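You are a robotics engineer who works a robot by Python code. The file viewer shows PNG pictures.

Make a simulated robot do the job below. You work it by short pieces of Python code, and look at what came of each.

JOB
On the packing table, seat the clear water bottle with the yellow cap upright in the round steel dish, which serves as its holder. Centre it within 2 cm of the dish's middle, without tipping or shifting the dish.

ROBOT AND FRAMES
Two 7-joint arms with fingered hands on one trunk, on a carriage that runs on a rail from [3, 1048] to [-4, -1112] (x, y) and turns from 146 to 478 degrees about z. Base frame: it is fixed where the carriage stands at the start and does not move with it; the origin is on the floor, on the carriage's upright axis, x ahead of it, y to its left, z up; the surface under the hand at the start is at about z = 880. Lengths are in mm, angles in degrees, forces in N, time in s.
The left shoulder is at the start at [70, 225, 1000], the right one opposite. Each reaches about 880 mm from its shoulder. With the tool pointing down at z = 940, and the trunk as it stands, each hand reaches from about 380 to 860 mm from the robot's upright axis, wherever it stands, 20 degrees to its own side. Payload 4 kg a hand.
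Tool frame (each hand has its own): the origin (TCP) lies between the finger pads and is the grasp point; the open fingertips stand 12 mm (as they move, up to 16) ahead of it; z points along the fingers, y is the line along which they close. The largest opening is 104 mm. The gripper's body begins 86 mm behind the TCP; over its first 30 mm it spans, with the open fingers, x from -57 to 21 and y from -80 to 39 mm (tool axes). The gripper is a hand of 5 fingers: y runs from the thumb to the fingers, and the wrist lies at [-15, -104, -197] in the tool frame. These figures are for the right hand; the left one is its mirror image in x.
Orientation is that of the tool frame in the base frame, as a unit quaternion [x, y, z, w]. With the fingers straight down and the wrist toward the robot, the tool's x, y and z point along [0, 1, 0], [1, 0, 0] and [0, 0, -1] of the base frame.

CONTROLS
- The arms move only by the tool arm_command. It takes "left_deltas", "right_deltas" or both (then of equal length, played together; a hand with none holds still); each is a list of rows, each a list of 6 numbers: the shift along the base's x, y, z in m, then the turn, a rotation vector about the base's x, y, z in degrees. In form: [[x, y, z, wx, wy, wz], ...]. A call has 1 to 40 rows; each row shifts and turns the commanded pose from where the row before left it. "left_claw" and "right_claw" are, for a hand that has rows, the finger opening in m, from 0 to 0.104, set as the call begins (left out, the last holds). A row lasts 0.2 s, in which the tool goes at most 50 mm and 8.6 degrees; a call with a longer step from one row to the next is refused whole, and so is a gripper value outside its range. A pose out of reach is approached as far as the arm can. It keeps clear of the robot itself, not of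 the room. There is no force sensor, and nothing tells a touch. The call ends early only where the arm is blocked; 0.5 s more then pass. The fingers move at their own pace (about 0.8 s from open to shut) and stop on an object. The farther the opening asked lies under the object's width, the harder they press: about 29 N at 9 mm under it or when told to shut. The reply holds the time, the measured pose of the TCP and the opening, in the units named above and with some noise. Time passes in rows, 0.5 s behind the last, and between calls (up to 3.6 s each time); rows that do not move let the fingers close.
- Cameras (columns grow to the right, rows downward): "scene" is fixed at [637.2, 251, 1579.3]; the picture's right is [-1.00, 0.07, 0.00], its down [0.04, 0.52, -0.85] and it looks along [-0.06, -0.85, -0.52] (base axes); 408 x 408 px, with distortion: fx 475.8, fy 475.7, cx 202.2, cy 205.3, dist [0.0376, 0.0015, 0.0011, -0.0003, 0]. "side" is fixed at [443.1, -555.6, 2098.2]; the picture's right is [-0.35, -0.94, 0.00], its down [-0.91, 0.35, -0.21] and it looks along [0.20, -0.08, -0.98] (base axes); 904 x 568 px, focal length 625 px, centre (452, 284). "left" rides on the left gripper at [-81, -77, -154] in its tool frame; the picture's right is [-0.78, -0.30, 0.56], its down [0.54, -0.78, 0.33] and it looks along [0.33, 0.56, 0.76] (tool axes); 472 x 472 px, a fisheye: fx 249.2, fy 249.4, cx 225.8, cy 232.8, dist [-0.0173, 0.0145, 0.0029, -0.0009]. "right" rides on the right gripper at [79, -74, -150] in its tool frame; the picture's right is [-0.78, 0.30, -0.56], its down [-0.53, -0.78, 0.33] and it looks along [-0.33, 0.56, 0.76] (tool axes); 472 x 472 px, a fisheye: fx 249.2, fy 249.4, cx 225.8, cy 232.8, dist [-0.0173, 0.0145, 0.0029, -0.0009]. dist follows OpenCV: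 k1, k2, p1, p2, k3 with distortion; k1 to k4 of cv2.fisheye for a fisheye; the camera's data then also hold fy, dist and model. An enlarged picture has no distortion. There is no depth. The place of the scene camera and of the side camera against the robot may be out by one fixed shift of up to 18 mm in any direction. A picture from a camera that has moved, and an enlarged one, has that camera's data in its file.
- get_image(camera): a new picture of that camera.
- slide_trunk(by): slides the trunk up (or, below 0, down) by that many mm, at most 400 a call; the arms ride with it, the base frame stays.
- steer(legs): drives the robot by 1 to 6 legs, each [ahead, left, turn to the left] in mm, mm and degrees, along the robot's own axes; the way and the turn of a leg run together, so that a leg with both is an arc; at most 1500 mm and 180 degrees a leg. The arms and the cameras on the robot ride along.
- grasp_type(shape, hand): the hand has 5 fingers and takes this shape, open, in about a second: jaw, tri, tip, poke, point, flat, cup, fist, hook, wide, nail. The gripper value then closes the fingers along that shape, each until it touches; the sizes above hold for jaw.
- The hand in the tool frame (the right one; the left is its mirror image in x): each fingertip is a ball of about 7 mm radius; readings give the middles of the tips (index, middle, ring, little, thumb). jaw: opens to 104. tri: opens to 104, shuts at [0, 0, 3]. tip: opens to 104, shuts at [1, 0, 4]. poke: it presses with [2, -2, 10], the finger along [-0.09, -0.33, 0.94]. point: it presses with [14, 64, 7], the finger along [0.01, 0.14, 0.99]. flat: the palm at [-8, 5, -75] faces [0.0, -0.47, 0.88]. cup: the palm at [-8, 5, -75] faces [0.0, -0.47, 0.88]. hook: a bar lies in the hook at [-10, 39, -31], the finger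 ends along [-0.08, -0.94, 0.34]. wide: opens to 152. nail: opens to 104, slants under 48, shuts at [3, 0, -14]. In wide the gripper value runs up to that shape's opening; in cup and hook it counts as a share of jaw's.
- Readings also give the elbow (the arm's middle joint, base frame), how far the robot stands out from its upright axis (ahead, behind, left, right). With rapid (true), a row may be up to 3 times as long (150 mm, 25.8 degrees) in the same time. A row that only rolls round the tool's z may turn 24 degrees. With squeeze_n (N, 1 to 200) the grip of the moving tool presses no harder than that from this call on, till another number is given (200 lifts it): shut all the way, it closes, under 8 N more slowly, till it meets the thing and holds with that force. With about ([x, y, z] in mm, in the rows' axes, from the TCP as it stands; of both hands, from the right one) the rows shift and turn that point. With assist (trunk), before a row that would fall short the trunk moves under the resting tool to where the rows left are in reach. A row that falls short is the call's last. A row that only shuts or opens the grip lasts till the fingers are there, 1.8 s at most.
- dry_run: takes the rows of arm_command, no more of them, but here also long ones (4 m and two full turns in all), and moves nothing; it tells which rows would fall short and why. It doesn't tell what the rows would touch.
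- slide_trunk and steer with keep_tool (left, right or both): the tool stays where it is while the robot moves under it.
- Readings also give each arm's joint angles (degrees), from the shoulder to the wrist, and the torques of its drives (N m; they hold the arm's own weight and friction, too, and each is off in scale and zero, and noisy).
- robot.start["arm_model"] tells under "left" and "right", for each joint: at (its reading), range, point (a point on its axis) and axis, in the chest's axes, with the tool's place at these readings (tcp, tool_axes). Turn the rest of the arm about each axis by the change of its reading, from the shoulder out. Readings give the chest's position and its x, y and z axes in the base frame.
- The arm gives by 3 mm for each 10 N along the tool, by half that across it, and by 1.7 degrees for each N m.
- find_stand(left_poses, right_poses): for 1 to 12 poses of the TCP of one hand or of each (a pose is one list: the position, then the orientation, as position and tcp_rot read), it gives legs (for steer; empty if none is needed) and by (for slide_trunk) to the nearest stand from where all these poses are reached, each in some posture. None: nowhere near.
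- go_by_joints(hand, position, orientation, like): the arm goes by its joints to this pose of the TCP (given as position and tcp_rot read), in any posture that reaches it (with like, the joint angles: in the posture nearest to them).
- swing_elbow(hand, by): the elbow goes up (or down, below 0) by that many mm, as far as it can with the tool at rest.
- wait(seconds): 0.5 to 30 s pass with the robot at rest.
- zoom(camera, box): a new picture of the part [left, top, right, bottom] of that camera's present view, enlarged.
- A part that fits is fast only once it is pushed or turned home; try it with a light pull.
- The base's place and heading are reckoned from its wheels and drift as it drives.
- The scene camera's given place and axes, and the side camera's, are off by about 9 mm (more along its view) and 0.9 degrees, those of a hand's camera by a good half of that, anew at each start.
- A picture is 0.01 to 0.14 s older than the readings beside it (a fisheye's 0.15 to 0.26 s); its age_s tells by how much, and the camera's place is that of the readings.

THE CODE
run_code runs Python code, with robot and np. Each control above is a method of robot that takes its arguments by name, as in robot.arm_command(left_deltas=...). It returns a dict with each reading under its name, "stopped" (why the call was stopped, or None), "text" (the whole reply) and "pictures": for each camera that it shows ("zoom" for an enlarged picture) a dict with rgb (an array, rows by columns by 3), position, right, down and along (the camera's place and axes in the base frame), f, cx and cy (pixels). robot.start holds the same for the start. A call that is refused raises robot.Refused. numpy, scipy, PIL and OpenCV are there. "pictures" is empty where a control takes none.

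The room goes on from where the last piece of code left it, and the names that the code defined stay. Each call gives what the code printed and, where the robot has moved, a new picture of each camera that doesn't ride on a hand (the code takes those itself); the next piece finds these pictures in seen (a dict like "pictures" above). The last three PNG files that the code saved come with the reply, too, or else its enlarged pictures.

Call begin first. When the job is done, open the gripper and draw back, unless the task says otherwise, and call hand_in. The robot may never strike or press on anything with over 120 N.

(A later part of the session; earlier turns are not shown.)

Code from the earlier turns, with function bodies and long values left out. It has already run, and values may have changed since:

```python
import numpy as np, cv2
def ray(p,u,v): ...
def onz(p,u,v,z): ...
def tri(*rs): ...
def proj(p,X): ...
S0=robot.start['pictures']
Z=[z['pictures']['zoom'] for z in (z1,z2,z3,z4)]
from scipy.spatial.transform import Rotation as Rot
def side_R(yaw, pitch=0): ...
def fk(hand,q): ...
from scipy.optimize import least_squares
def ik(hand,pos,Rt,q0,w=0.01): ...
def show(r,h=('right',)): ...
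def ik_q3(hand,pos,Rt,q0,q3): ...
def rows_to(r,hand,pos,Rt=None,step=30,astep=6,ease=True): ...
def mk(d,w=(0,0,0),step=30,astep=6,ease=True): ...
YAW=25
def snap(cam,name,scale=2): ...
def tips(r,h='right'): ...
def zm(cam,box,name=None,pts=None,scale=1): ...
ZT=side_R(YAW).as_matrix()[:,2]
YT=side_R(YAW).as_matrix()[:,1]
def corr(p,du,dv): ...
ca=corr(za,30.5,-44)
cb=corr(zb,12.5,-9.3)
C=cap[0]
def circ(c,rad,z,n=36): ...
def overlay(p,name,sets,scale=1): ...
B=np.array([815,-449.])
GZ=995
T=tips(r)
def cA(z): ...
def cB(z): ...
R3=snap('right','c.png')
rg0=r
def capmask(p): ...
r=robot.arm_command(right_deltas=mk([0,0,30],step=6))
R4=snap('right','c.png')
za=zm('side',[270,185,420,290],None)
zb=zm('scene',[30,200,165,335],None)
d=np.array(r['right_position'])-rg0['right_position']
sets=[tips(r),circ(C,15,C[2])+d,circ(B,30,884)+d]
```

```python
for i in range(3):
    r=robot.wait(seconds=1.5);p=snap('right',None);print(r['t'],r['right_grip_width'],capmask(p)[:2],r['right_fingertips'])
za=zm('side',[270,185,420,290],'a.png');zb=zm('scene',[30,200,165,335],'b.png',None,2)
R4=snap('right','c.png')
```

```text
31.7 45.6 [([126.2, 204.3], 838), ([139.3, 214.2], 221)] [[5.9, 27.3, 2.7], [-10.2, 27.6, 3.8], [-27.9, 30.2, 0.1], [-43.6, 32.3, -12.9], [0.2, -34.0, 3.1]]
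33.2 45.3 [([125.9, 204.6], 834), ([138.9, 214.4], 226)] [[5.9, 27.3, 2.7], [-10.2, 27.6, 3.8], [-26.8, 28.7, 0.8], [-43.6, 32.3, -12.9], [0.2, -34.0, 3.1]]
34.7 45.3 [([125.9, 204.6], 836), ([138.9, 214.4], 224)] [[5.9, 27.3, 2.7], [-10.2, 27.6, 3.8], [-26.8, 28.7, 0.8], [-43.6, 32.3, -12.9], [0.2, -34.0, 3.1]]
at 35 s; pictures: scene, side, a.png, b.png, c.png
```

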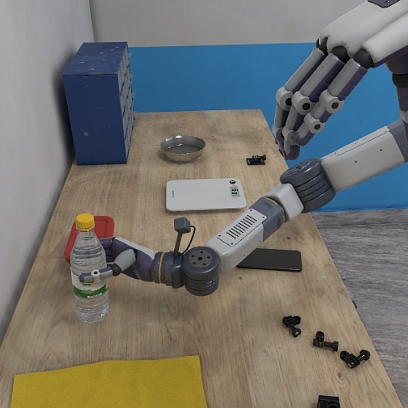

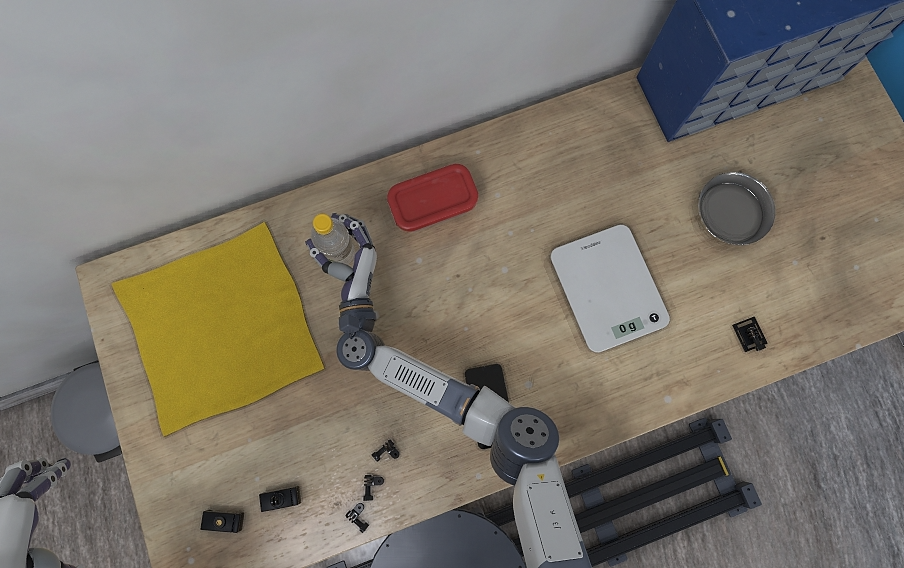

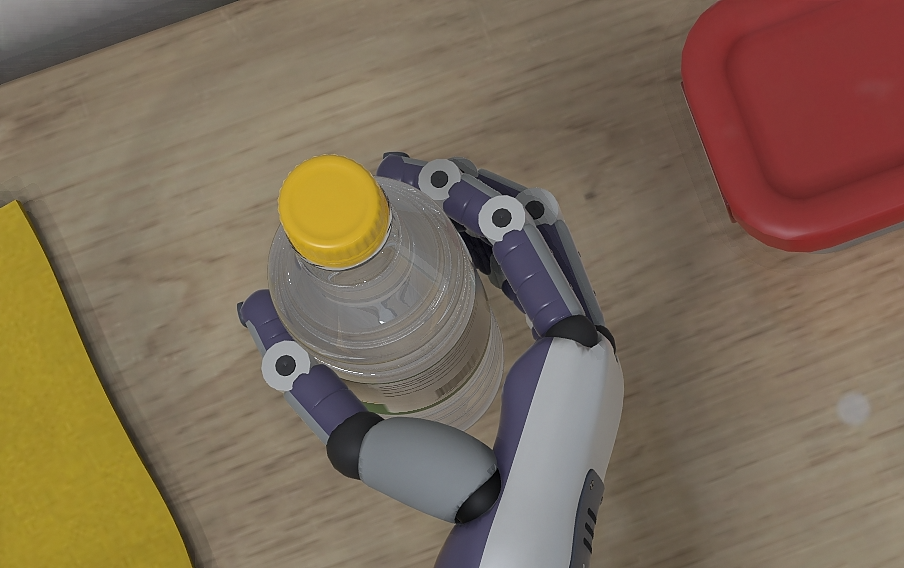

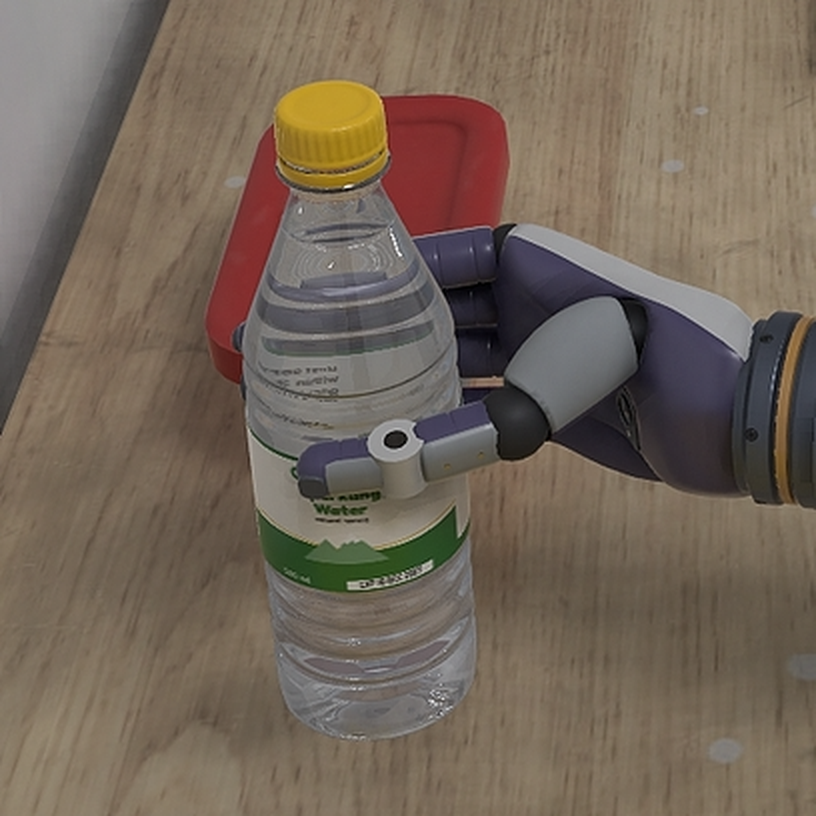

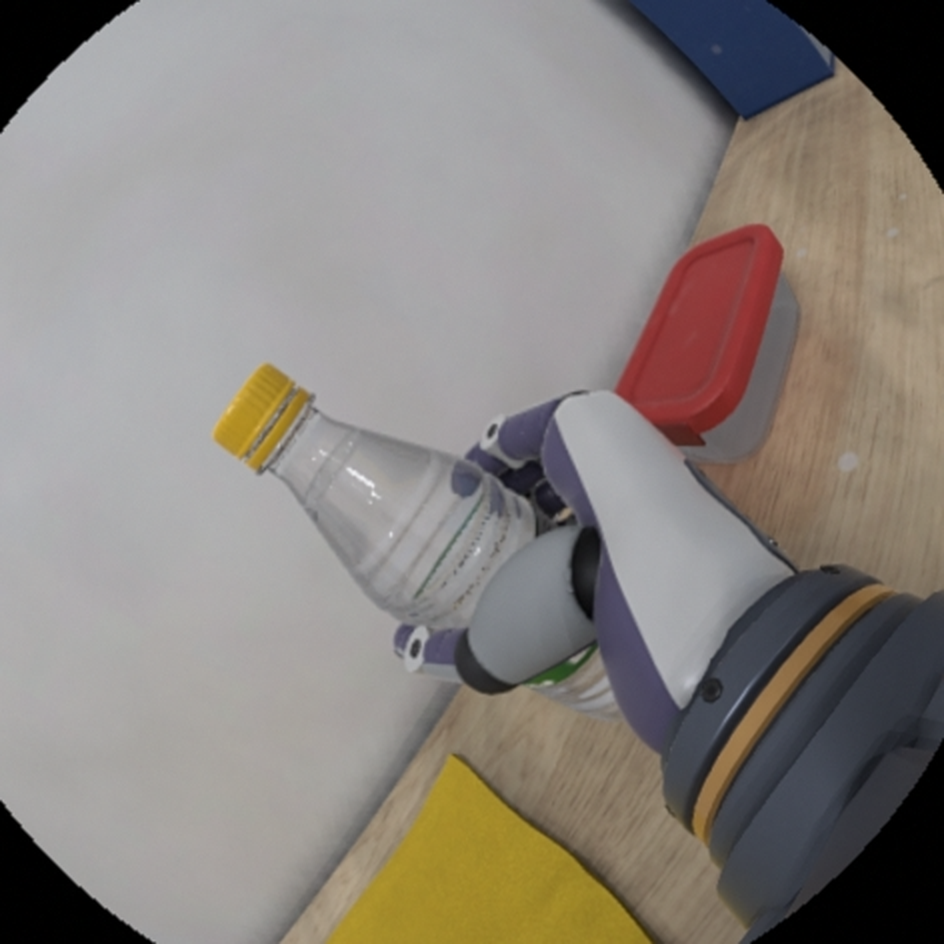

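```python
capn=tri(ray(cA(za),328,203),ray(cB(zb),329/2,110/2));print(capn)
base0=np.r_[B,884]+d
print(proj(cA(za),base0),proj(cB(zb),base0)*2)
pa=proj(cA(za),base0)[0]+[-4,4];pb=proj(cB(zb),base0)[0]+[1.5,3]
basen=tri(ray(cA(za),*pa),ray(cB(zb),*pb));print(basen)
ax=capn[0]-basen[0];print(np.linalg.norm(ax));ax/=np.linalg.norm(ax)
w=np.cross(ax,[0,0,1]);w=np.degrees(np.arcsin(np.linalg.norm(w)))*w/np.linalg.norm(w);print(np.round(w,2))
Rn=Rot.from_quat(r['right_tcp_rot']);pn=np.array(r['right_position'])
cap_t=Rn.inv().apply(capn[0]-pn);base_t=Rn.inv().apply(basen[0]-pn);print(cap_t,base_t)
r=robot.arm_command(right_deltas=mk([-15,-7,90],w,step=15));show(r)
r=robot.arm_command(right_deltas=rows_to(r,'right',[680,-480,1120],None,step=18));show(r)
R5=snap('right','c.png');print(capmask(R5))
def tool2w(r,v): return Rot.from_quat(r['right_tcp_rot']).apply(v)+np.array(r['right_position'])
def bott(r):
    c=tool2w(r,cap_t);b=tool2w(r,base_t);return [circ(c,15,c[2]),circ(b,30,b[2]),tips(r)]
def boxaround(cam,X,hw,hh):
    u,v=proj(S0[cam],X)[0];return [u-hw,v-hh,u+hw,v+hh]
za=zm('side',boxaround('side',r['right_position'],90,57),None);zb=zm('scene',boxaround('scene',r['right_position'],80,80),None)
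overlay(cA(za),'a.png',bott(r));overlay(cB(zb),'b.png',bott(r),2)
```

```text
(array([ 802.2, -453.7, 1121.5]), [np.float64(0.5464758275695468), np.float64(0.5464758275695669)])
[[424.7 350.9]] [[374.2 657.7]]
(array([ 812.8, -445.5,  913.3]), [np.float64(0.229796051737167), np.float64(0.22979605173702786)])
208.6335683009664
[-2.2  2.9  0. ]
[ 99.4   0.3 -22.7] [-108.8   -3.8   -9.6]
t 37.1 stopped None base [-2.3, -353.0, 0.5] chest [0.2, -352.9, 1248.9]
right [808.0, -452.0, 1112.9] w 45.3 x [0.053, 0.043, 0.998] z [0.907, 0.416, -0.066] 
  q [59.3, 18.6, -63.9, 74.6, 153.7, 61.0, -10.8] elbow [357.9, -667.5, 1087.9] 
  tq [20.85, -0.89, 9.21, 7.31, -2.14, -0.07, -0.09]
t 39.7 stopped None base [-2.3, -353.0, 0.5] chest [0.0, -352.9, 1249.2]
right [680.8, -480.3, 1117.9] w 44.9 x [0.052, 0.046, 0.998] z [0.907, 0.416, -0.067] 
  q [48.6, 32.6, -62.1, 107.7, 153.2, 76.9, -15.9] elbow [300.3, -741.0, 1064.0] 
  tq [15.9, 0.58, 10.53, 7.26, -2.62, -0.29, -0.01]
[([128.1, 203.6], 860), ([141.4, 213.4], 230), ([230.6, 436.0], 9786)]
at 40 s; pictures: scene, side, c.png, a.png, b.png
```

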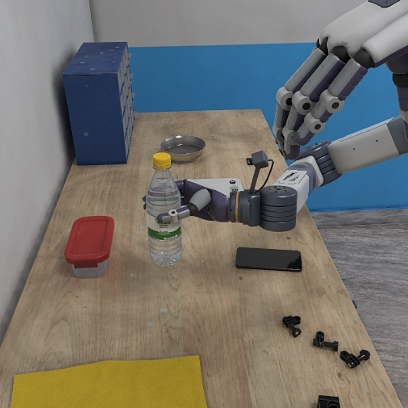

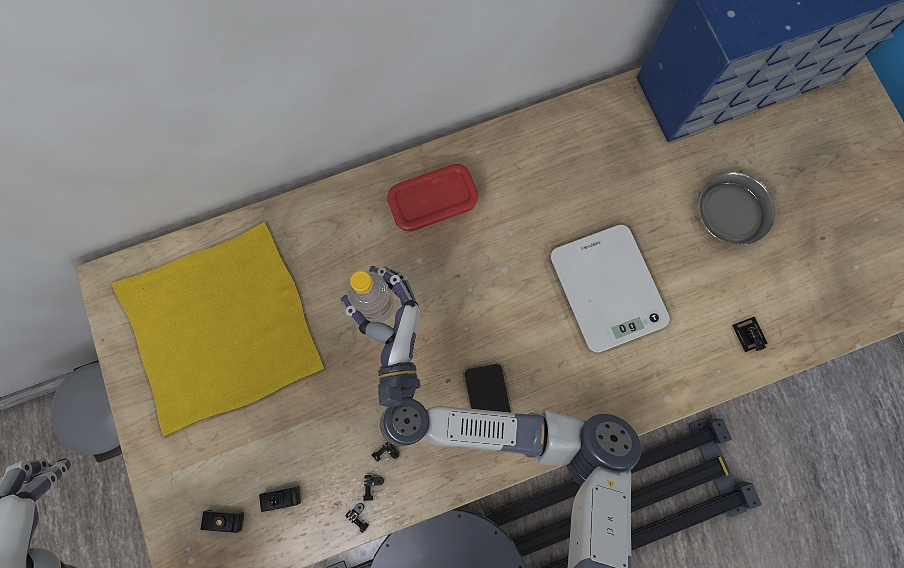

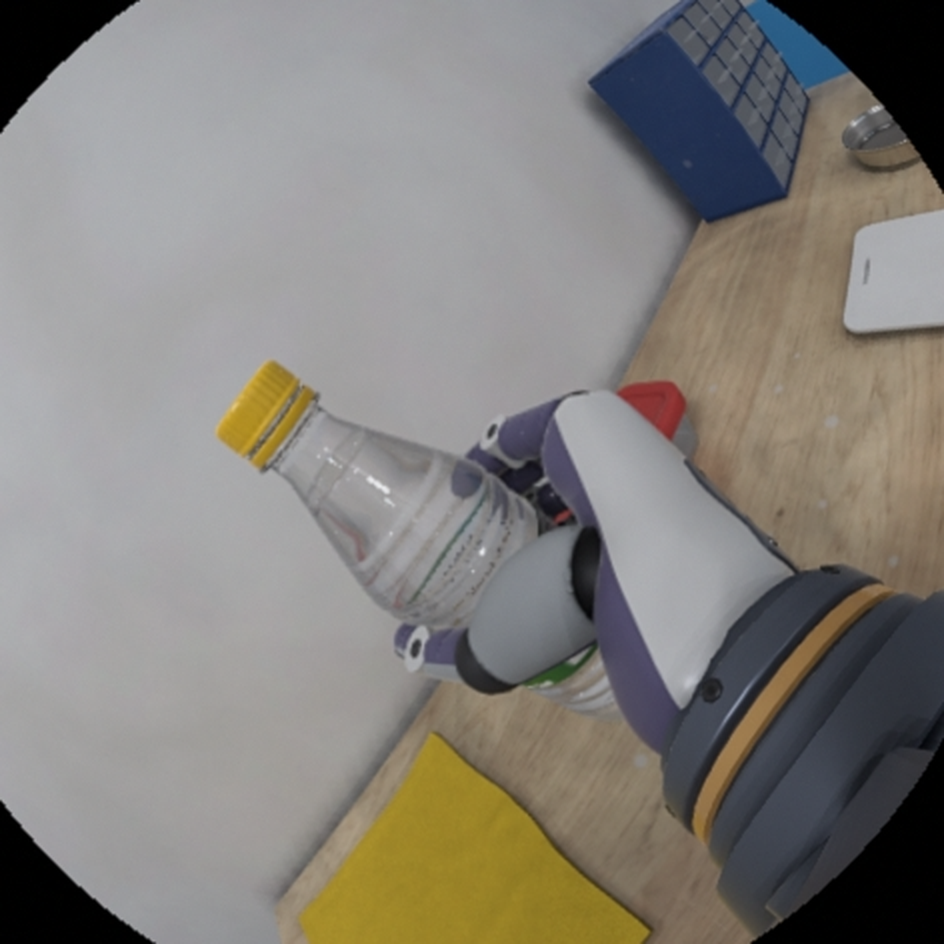

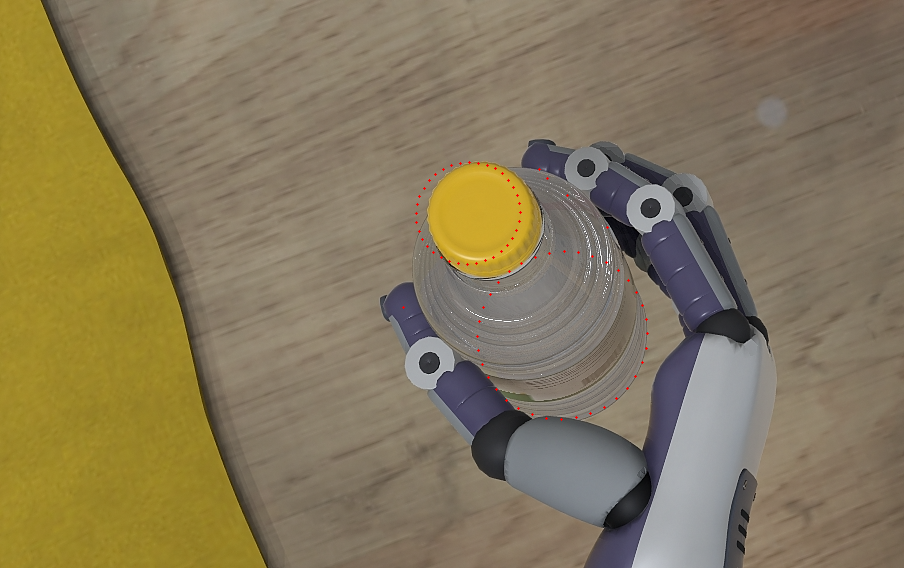

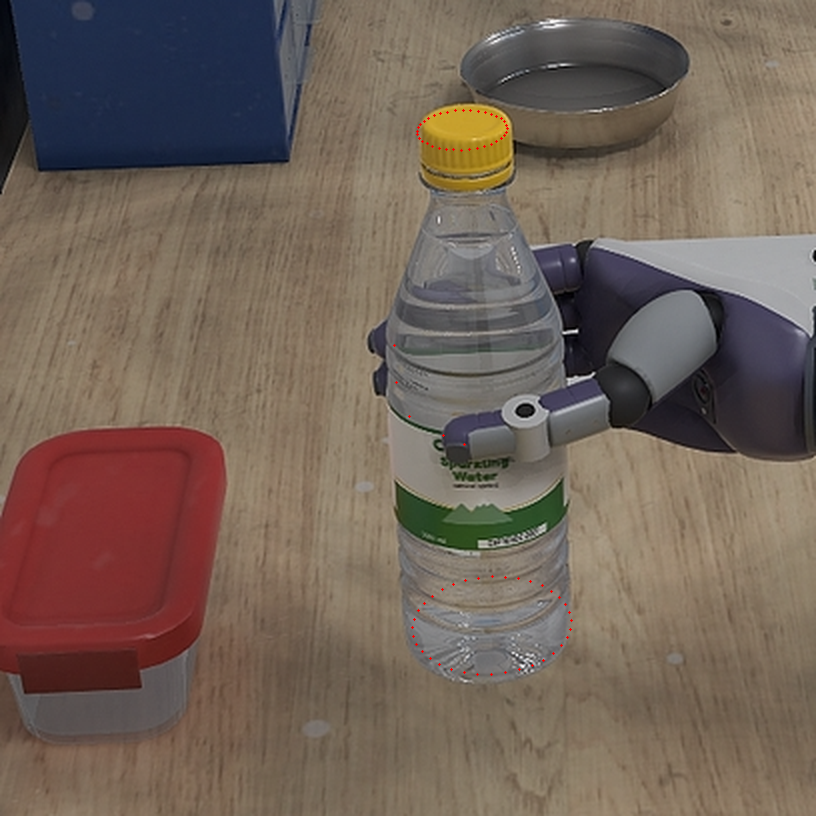

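```python
print('dish',tri(ray(cA(Z[1]),448,290),ray(cB(Z[3]),206,189)))
Rn=Rot.from_quat(r['right_tcp_rot'])
for cy in (-950,-1000,-1050):
    for z in (1000,1100):
        q,e=ik_q3('right',np.array([620,-1210,z])-[0,cy,1250],Rn,np.array(r['right_joint angles']),-65);print(cy,z,q,round(e,1),fk('right',q)[2][3]+[0,cy,1250])
r=robot.steer(legs=[[0,-620,0]]);show(r,('left','right'))
R5=snap('right','c.png');print(capmask(R5))
za=zm('side',[620,140,830,272],'a.png');zb=zm('scene',[120,50,250,180],'b.png',None,2)
```

```text
dish (array([  617.1, -1215.3,   905.7]), [np.float64(0.11980977274334516), np.float64(0.11980977274354246)])
-950 1000 [ 32.6  53.  -65.  109.4 139.3  65.    8. ] 0.0 [  194.9 -1435.8  1070. ]
-950 1100 [ 43.8  58.8 -65.  120.6 154.5  69.5  -1.7] 0.0 [  208.7 -1456.6  1117.8]
-1000 1000 [ 32.5  45.7 -65.  109.3 138.5  69.3   2.4] 0.0 [  211.9 -1455.6  1043.3]
-1000 1100 [ 43.8  50.3 -65.  120.6 152.9  75.5  -7. ] 0.0 [  236.  -1475.2  1089.2]
-1050 1000 [ 32.4  37.8 -65.  107.9 136.8  72.9  -2.4] 0.0 [  227.1 -1469.   1018.3]
-1050 1100 [ 43.6  41.3 -65.  119.1 150.4  80.5 -11.8] 0.0 [  260.3 -1486.   1062.2]
t 43.8 stopped None base [-3.5, -967.0, 0.1] chest [-1.9, -968.7, 1248.0]
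left [479.1, -746.0, 1400.0] w 103.7 x [-0.006, 1.0, 0.003] z [-0.003, 0.003, -1.0] 
  q [127.0, 47.0, -74.0, 97.5, 92.1, -106.0, 50.9] elbow [259.3, -507.1, 1403.9] 
  tq [10.21, -5.56, 6.85, -3.26, -0.52, 0.47, 0.05]
right [678.1, -1099.8, 1118.5] w 44.1 x [0.054, 0.045, 0.998] z [0.91, 0.409, -0.068] 
  q [48.7, 32.6, -62.1, 107.6, 153.2, 76.8, -15.9] elbow [295.7, -1359.8, 1063.9] 
  tq [16.63, 0.48, 10.63, 7.37, -2.55, -0.23, -0.03]
[([127.5, 204.1], 844), ([140.4, 214.4], 229)]
at 44 s; pictures: scene, side, c.png, a.png, b.png
```

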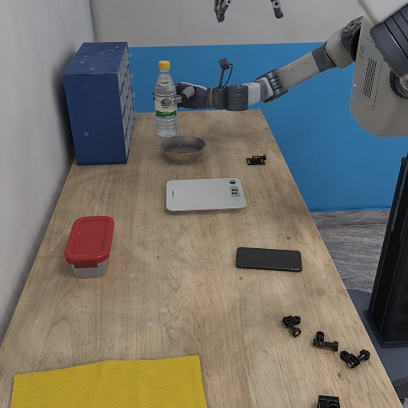

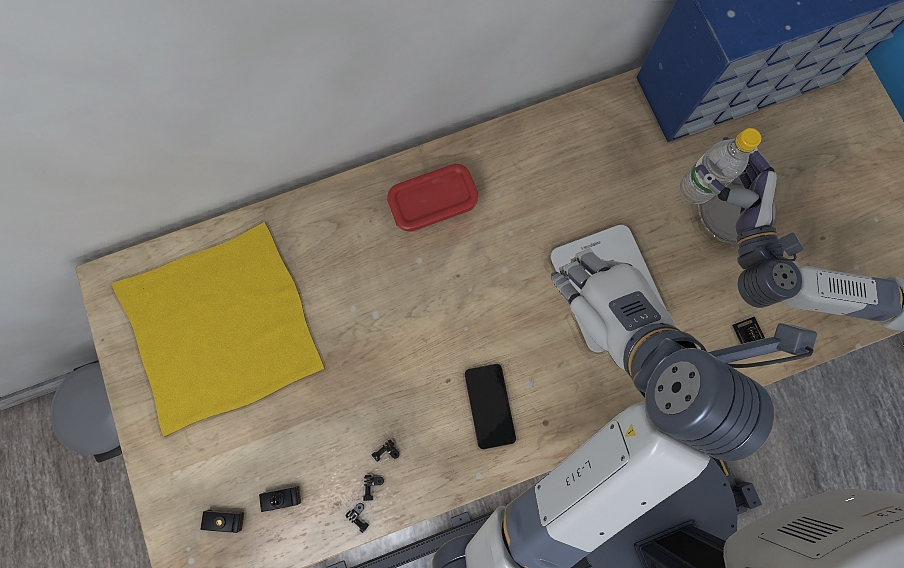

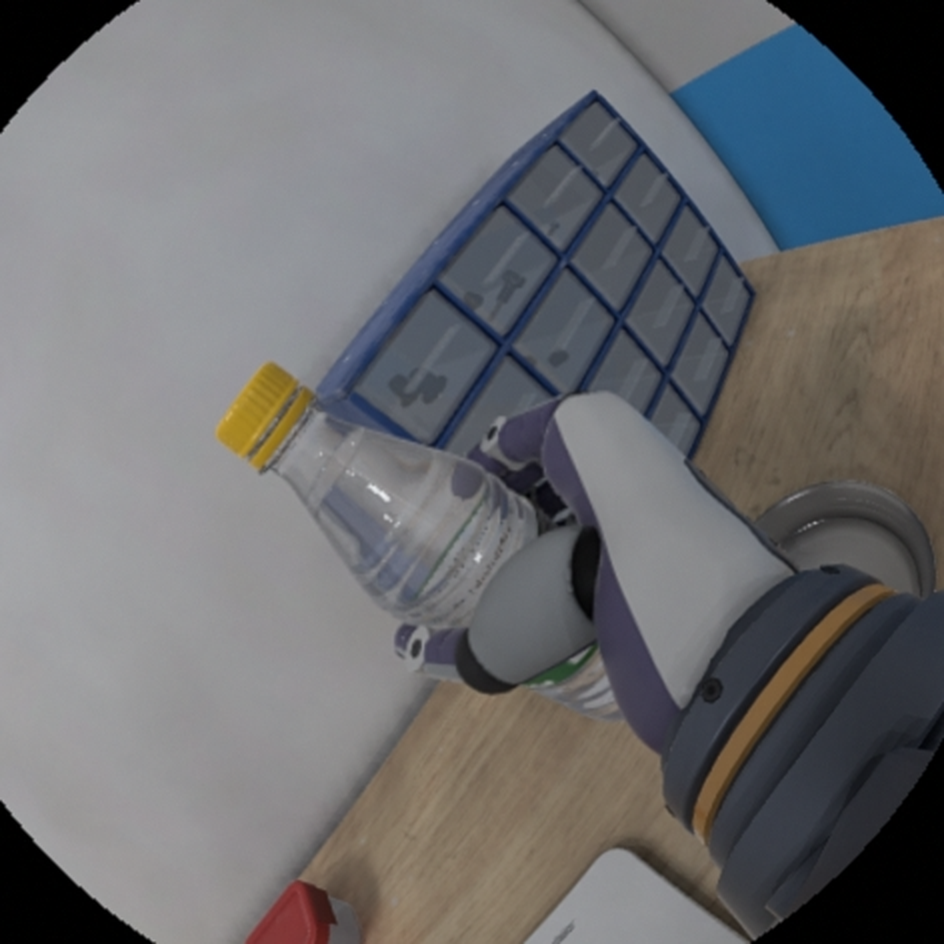

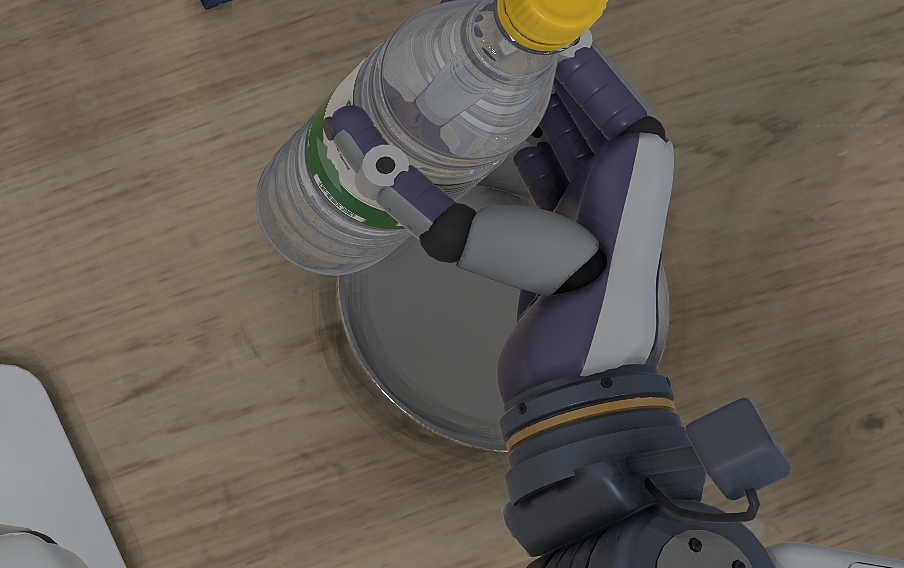

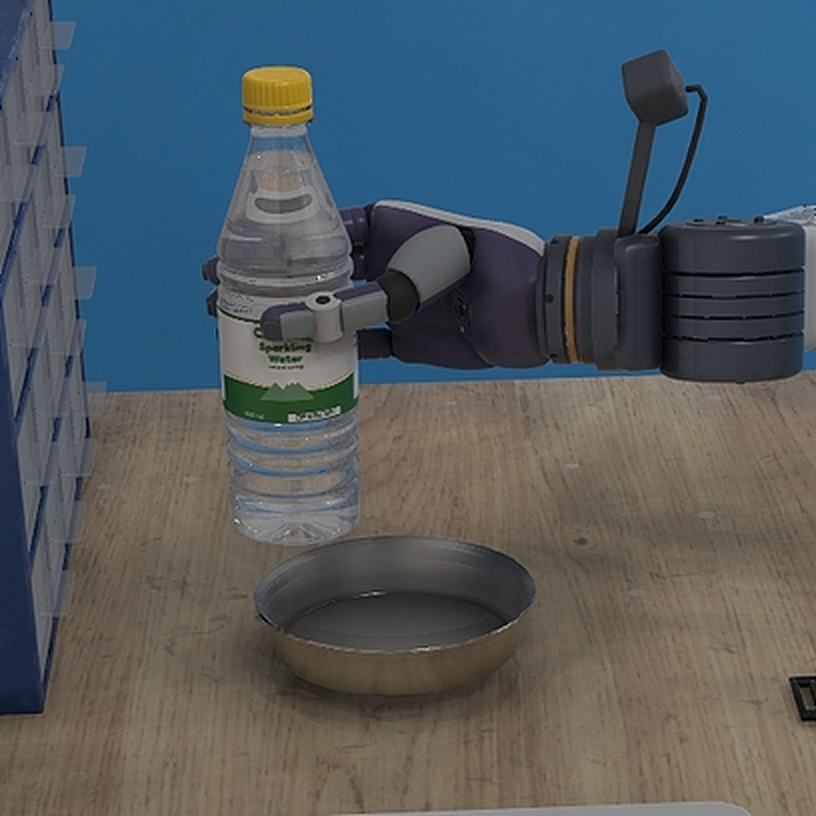

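```python
Dc=np.array([617,-1215.])
b=tool2w(r,base_t);print(b)
r=robot.arm_command(right_deltas=mk([Dc[0]-b[0],Dc[1]-b[1],0],step=18));show(r)
r=robot.arm_command(right_deltas=mk([0,0,-45],step=12));show(r)
print(tool2w(r,base_t),tool2w(r,cap_t))
za=zm('side',[675,135,835,255],None);zb=zm('scene',[130,60,240,170],None)
overlay(cA(za),'a.png',bott(r)+[circ(Dc,72,906)]);overlay(cB(zb),'b.png',bott(r)+[circ(Dc,72,906)],2)
print(proj(cA(za),[tool2w(r,cap_t),tool2w(r,base_t),tips(r)[4]]),proj(cB(zb),[tool2w(r,cap_t),tool2w(r,base_t),tips(r)[4]])*2)
Lp=snap('left','c.png')
```

```text
[  661.9 -1105.1  1010.6]
t 46.3 stopped None base [-3.5, -967.0, 0.1] chest [-1.7, -969.2, 1249.3]
right [632.7, -1211.0, 1118.6] w 44.1 x [0.054, 0.046, 0.997] z [0.909, 0.411, -0.068] 
  q [40.8, 52.9, -56.7, 119.7, 156.5, 70.1, -10.2] elbow [220.2, -1455.7, 1092.7] 
  tq [12.88, 4.04, 11.28, 6.18, -2.59, -0.17, 0.05]
t 48.1 stopped None base [-3.5, -967.0, 0.1] chest [-1.4, -968.9, 1249.7]
right [631.8, -1211.1, 1073.8] w 44.2 x [0.054, 0.046, 0.997] z [0.909, 0.411, -0.068] 
  q [37.7, 52.0, -59.6, 115.9, 150.2, 68.2, -4.6] elbow [214.0, -1450.3, 1077.3] 
  tq [12.85, 3.81, 11.03, 6.99, -2.53, 0.03, 0.03]
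[  615.6 -1216.6   965.9] [  616.6 -1216.1  1174.5]
[[718.7  93.2]
 [435.3 302.9]
 [470.1 229.2]] [[376.5  31.9]
 [392.1 502.3]
 [376.6 298.7]]
at 48 s; pictures: scene, side, a.png, b.png, c.png
```

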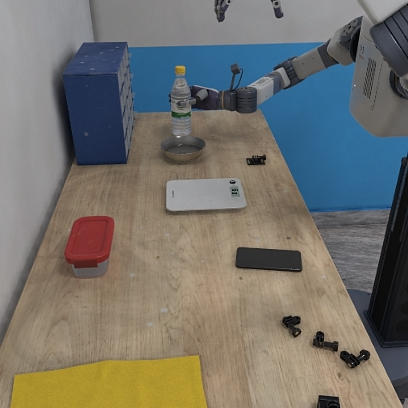

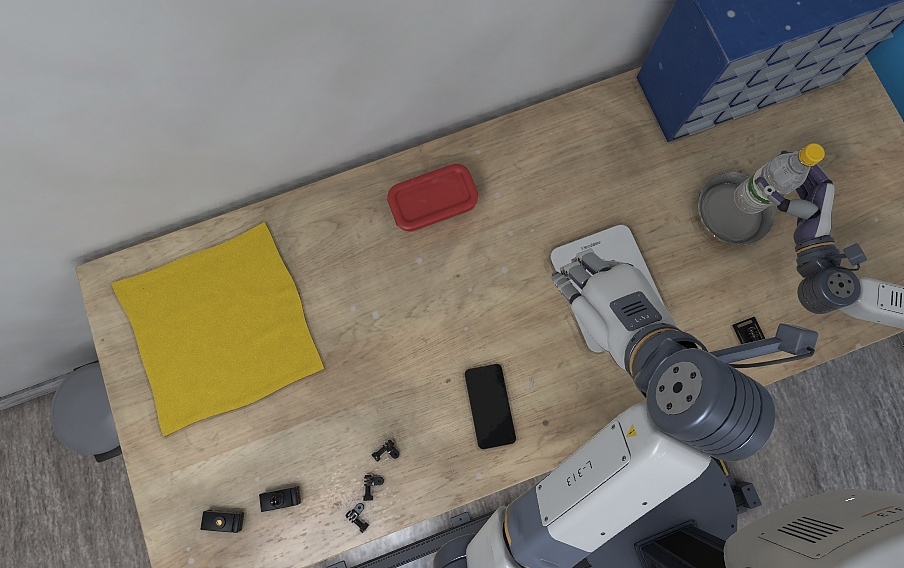

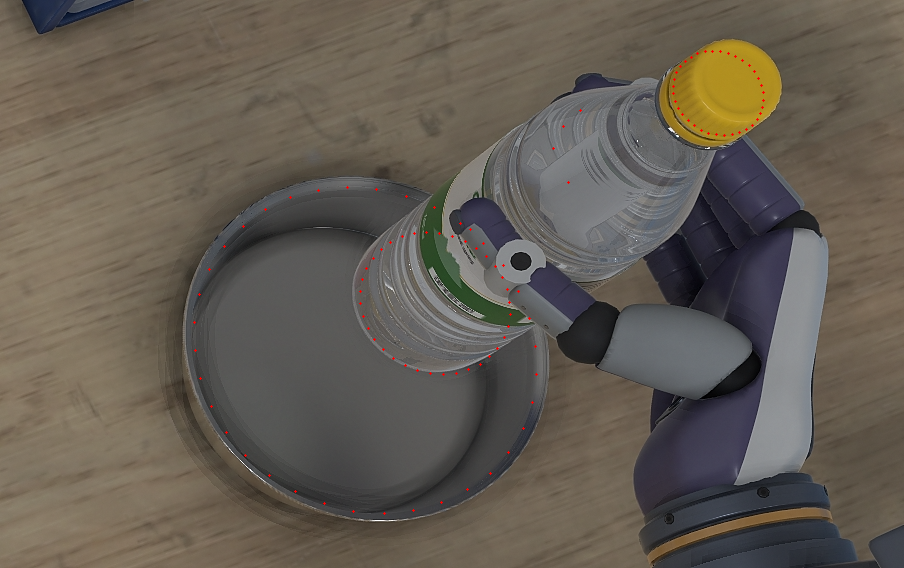

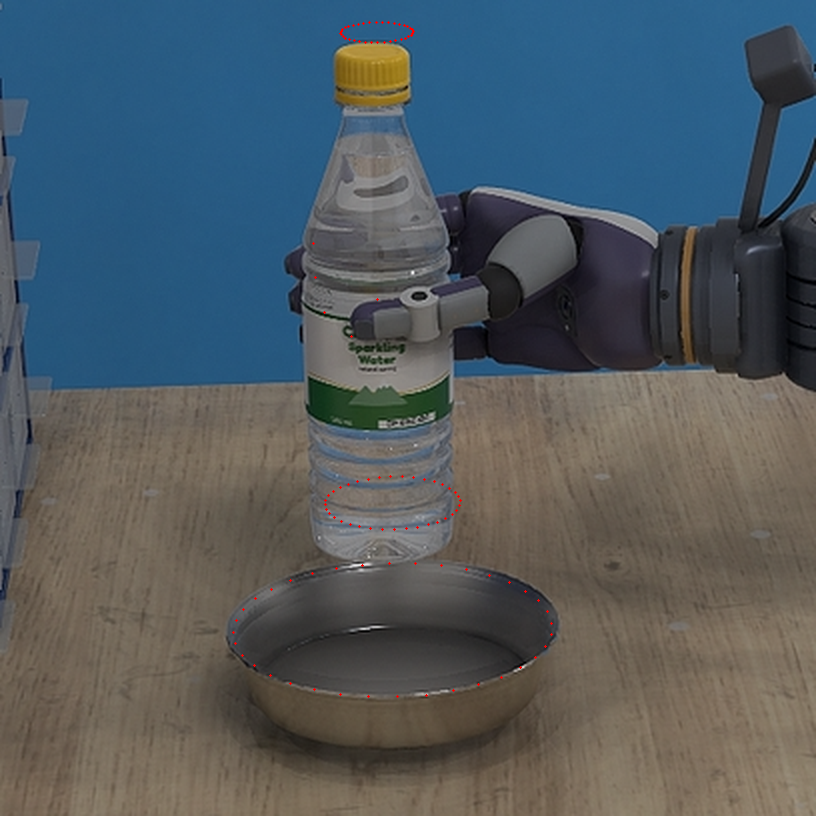

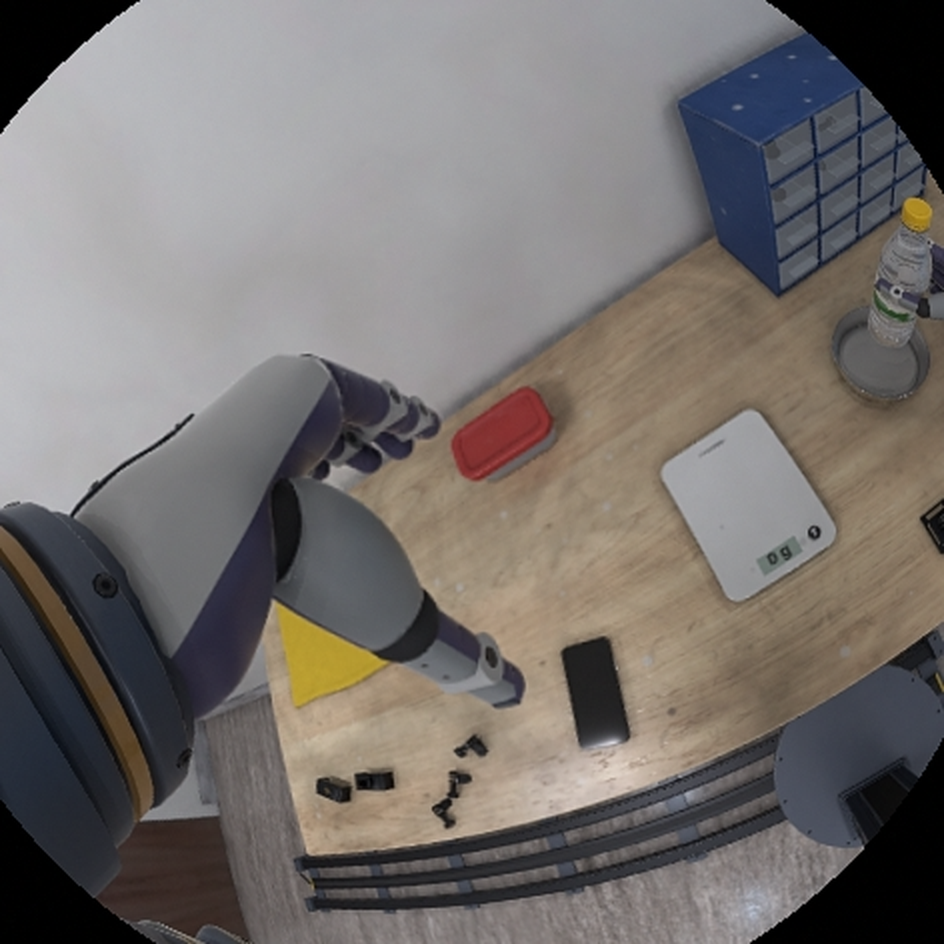

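```python
A=cA(za);Bc=cB(zb)
def fit_circle(obs,x0,fixr=None):
    # obs: list of (pic, points) on a horizontal circle
    def f(x):
        rad=x[3] if fixr is None else fixr
        cc=circ(x,rad,x[2],1440);res=[]
        for p,pts in obs:
            uv=proj(p,cc)
            for q in pts:
                dd=np.linalg.norm(uv-q,axis=1);i=dd.argmin()
                t=uv[(i+1)%1440]-uv[i-1];t/=np.linalg.norm(t)
                res.append(t[0]*(q[1]-uv[i,1])-t[1]*(q[0]-uv[i,0]))
        return np.array(res)
    s=least_squares(f,x0,diff_step=1e-4);return s.x,np.abs(s.fun).max()
rimA=np.array([(240,280),(247,215),(300,136),(430,94),(540,123),(620,195),(657,300),(640,385),(570,462),(470,487),(370,465),(280,385)],float)
rimB=np.array([(84,196),(110,160),(200,139),(290,151),(328,186),(290,225),(200,240),(120,228)],float)
Dfit=fit_circle([(cA(Z[1]),rimA),(cB(Z[3]),rimB)],[617,-1215,906,74]);print('rim',Dfit)
flA=np.array([(300,181),(400,152),(480,173),(550,228),(586,320),(570,400),(520,455)],float)
flB=np.array([(125,207),(160,194),(200,188),(250,192),(290,204)],float)
Ff=fit_circle([(cA(Z[1]),flA),(cB(Z[3]),flB)],[617,-1215,875,62]);print('floor',Ff)
print('cap',tri(ray(A,736,82),ray(Bc,372/2,52/2)))
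print('thumb',tri(ray(A,481,215),ray(Bc,369/2,320/2)),tips(r)[4])
print('base',tri(ray(A,428,303),ray(Bc,384/2,532/2)))
```

```text
rim (array([  617.7, -1214.9,   907.1,    76.3]), np.float64(2.8852441964512083))
floor (array([  617. , -1214. ,   876.8,    65.3]), np.float64(1.3213821545090039))
cap (array([  619.5, -1232.2,  1162. ]), [np.float64(1.0052317420496817), np.float64(1.0052317420500423)])
thumb (array([  625. , -1193.1,  1059.3]), [np.float64(1.3581085456140556), np.float64(1.3581085456140587)]) [  620.3 -1178.4  1073.4]
base (array([  619.4, -1224. ,   948.6]), [np.float64(0.12826166405021916), np.float64(0.1282616640501938)])
at 48 s; pictures: none, as the robot has not moved
```

```python
ab=(tool2w(r,base_t)-np.array(r['right_position'])).tolist()
r=robot.arm_command(right_deltas=mk([-2,9,-20],[-1.2,0,0],step=8),about=ab);show(r)
r=robot.arm_command(right_deltas=mk([0,0,-38],step=8));show(r)
print(tool2w(r,base_t),tool2w(r,cap_t))
za=zm('side',[680,145,820,255],'a.png');zb=zm('scene',[135,72,235,172],'b.png',None,2)
R6=snap('right','c.png');print(capmask(R6))
```

```text
t 49.6 stopped None base [-3.5, -967.0, 0.1] chest [-1.4, -968.8, 1249.7]
right [631.1, -1199.6, 1053.0] w 44.2 x [0.05, 0.07, 0.996] z [0.91, 0.409, -0.074] 
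  q [36.2, 49.8, -60.9, 114.1, 146.3, 68.8, -4.1] elbow [215.9, -1438.6, 1064.7] 
  tq [12.72, 2.98, 10.85, 7.55, -2.58, 0.13, 0.04]
t 51.5 stopped None base [-3.5, -967.0, 0.1] chest [-1.4, -968.8, 1249.7]
right [629.9, -1199.7, 1016.3] w 44.5 x [0.05, 0.069, 0.996] z [0.909, 0.41, -0.074] 
  q [33.0, 48.0, -61.9, 109.5, 140.9, 66.8, 0.3] elbow [209.2, -1432.2, 1052.3] 
  tq [12.83, 3.23, 10.25, 7.79, -2.49, 0.25, -0.07]
[  614.1 -1207.6   908.5] [  614.4 -1202.4  1117. ]
[([128.7, 201.9], 870), ([141.5, 212.7], 233)]
at 52 s; pictures: scene, side, a.png, b.png, c.png
```

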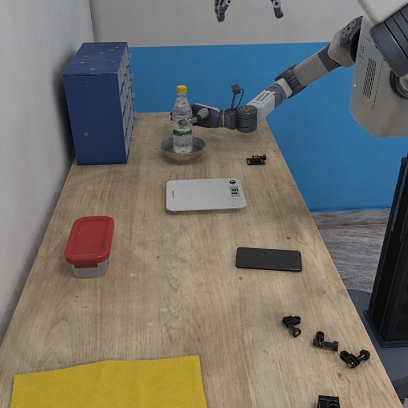

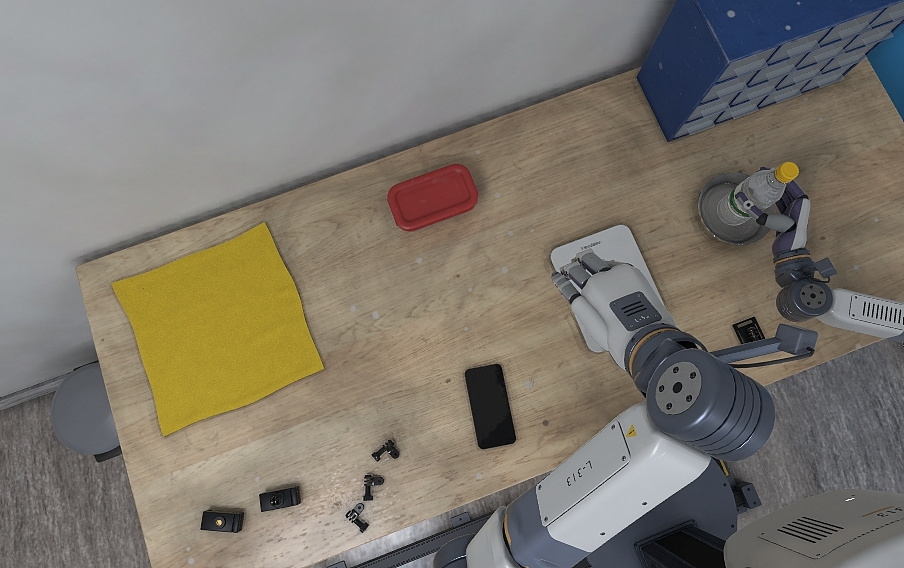

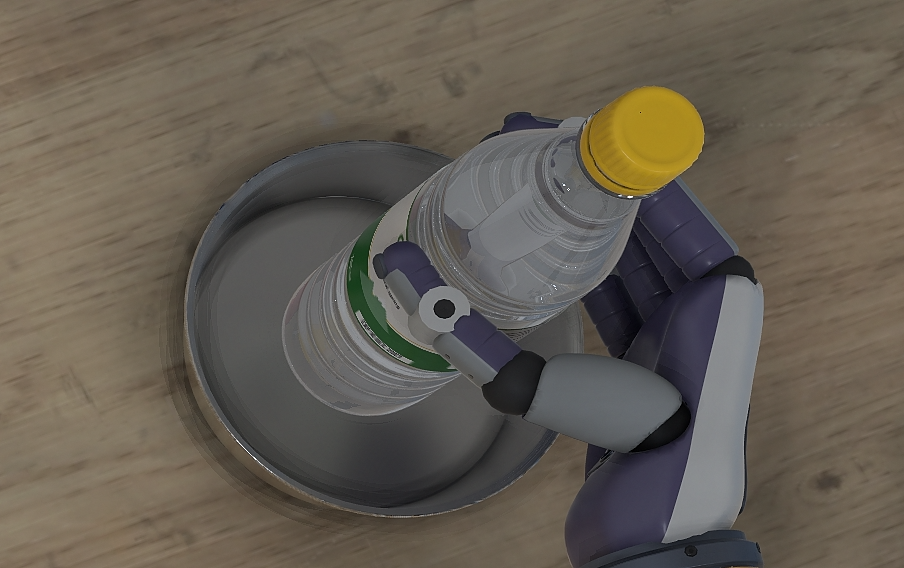

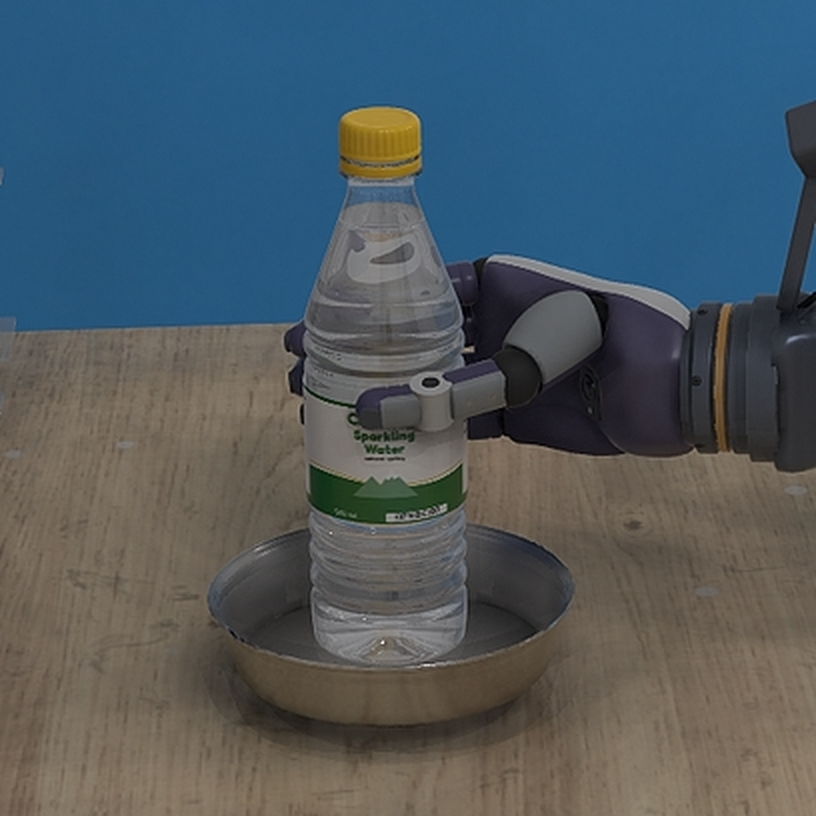

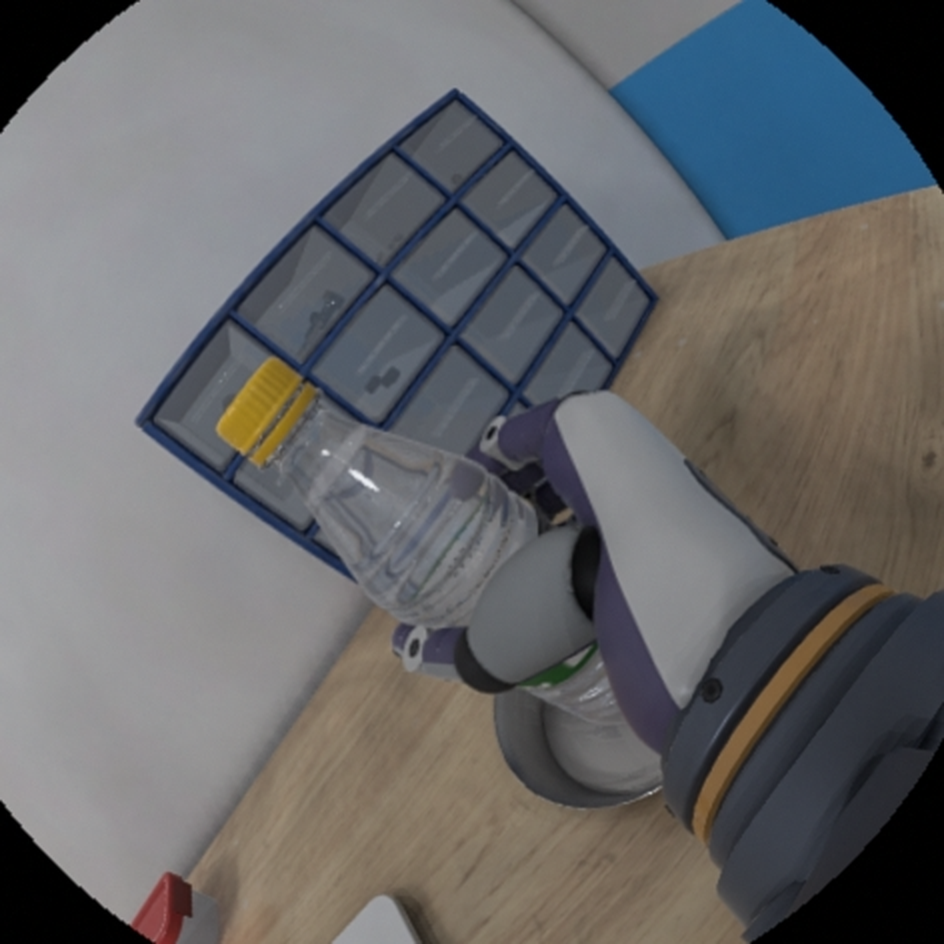

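```python
A=cA(za);Bc=cB(zb)
print('cap',tri(ray(A,657,131),ray(Bc,379/2,118/2)))
print('base',tri(ray(A,360,341),ray(Bc,390/2,636/2)))
r=robot.arm_command(right_deltas=mk([0,0,-7],step=3.5));tq0=np.array(r['right_joint torques']);print(r['right_position'],tq0)
for i in range(7):
    r=robot.arm_command(right_deltas=[[0,0,-0.002,0,0,0],[0]*6])
    tq=np.array(r['right_joint torques']);p=snap('right',None)
    print(r['right_position'],r['right_joint torques'],r['right_grip_width'],capmask(p)[:1],r['stopped'])
    if tq[4]-tq0[4]>0.7 or r['stopped']: break
za=zm('side',[680,145,820,255],'a.png');zb=zm('scene',[135,72,235,172],'b.png',None,2)
```

```text
cap (array([  616.9, -1218.7,  1104.5]), [np.float64(0.5306020275781905), np.float64(0.5306020275782064)])
base (array([  618.2, -1214.9,   886.4]), [np.float64(0.24781316911609882), np.float64(0.24781316911634846)])
[631.3, -1200.3, 1008.5] [11.4  3.3  9.9  7.2 -2.1  0.2 -0.1]
[631.3, -1199.3, 1009.4] [10.11, 3.56, 7.65, 7.24, -1.39, 0.25, -0.29] 44.2 [([127.2, 202.6], 853)] None
[631.0, -1199.4, 1008.9] [8.47, 2.98, 5.94, 5.56, -0.63, 0.11, -0.43] 44.1 [([127.2, 202.4], 855)] None
at 54 s; pictures: scene, side, a.png, b.png
```

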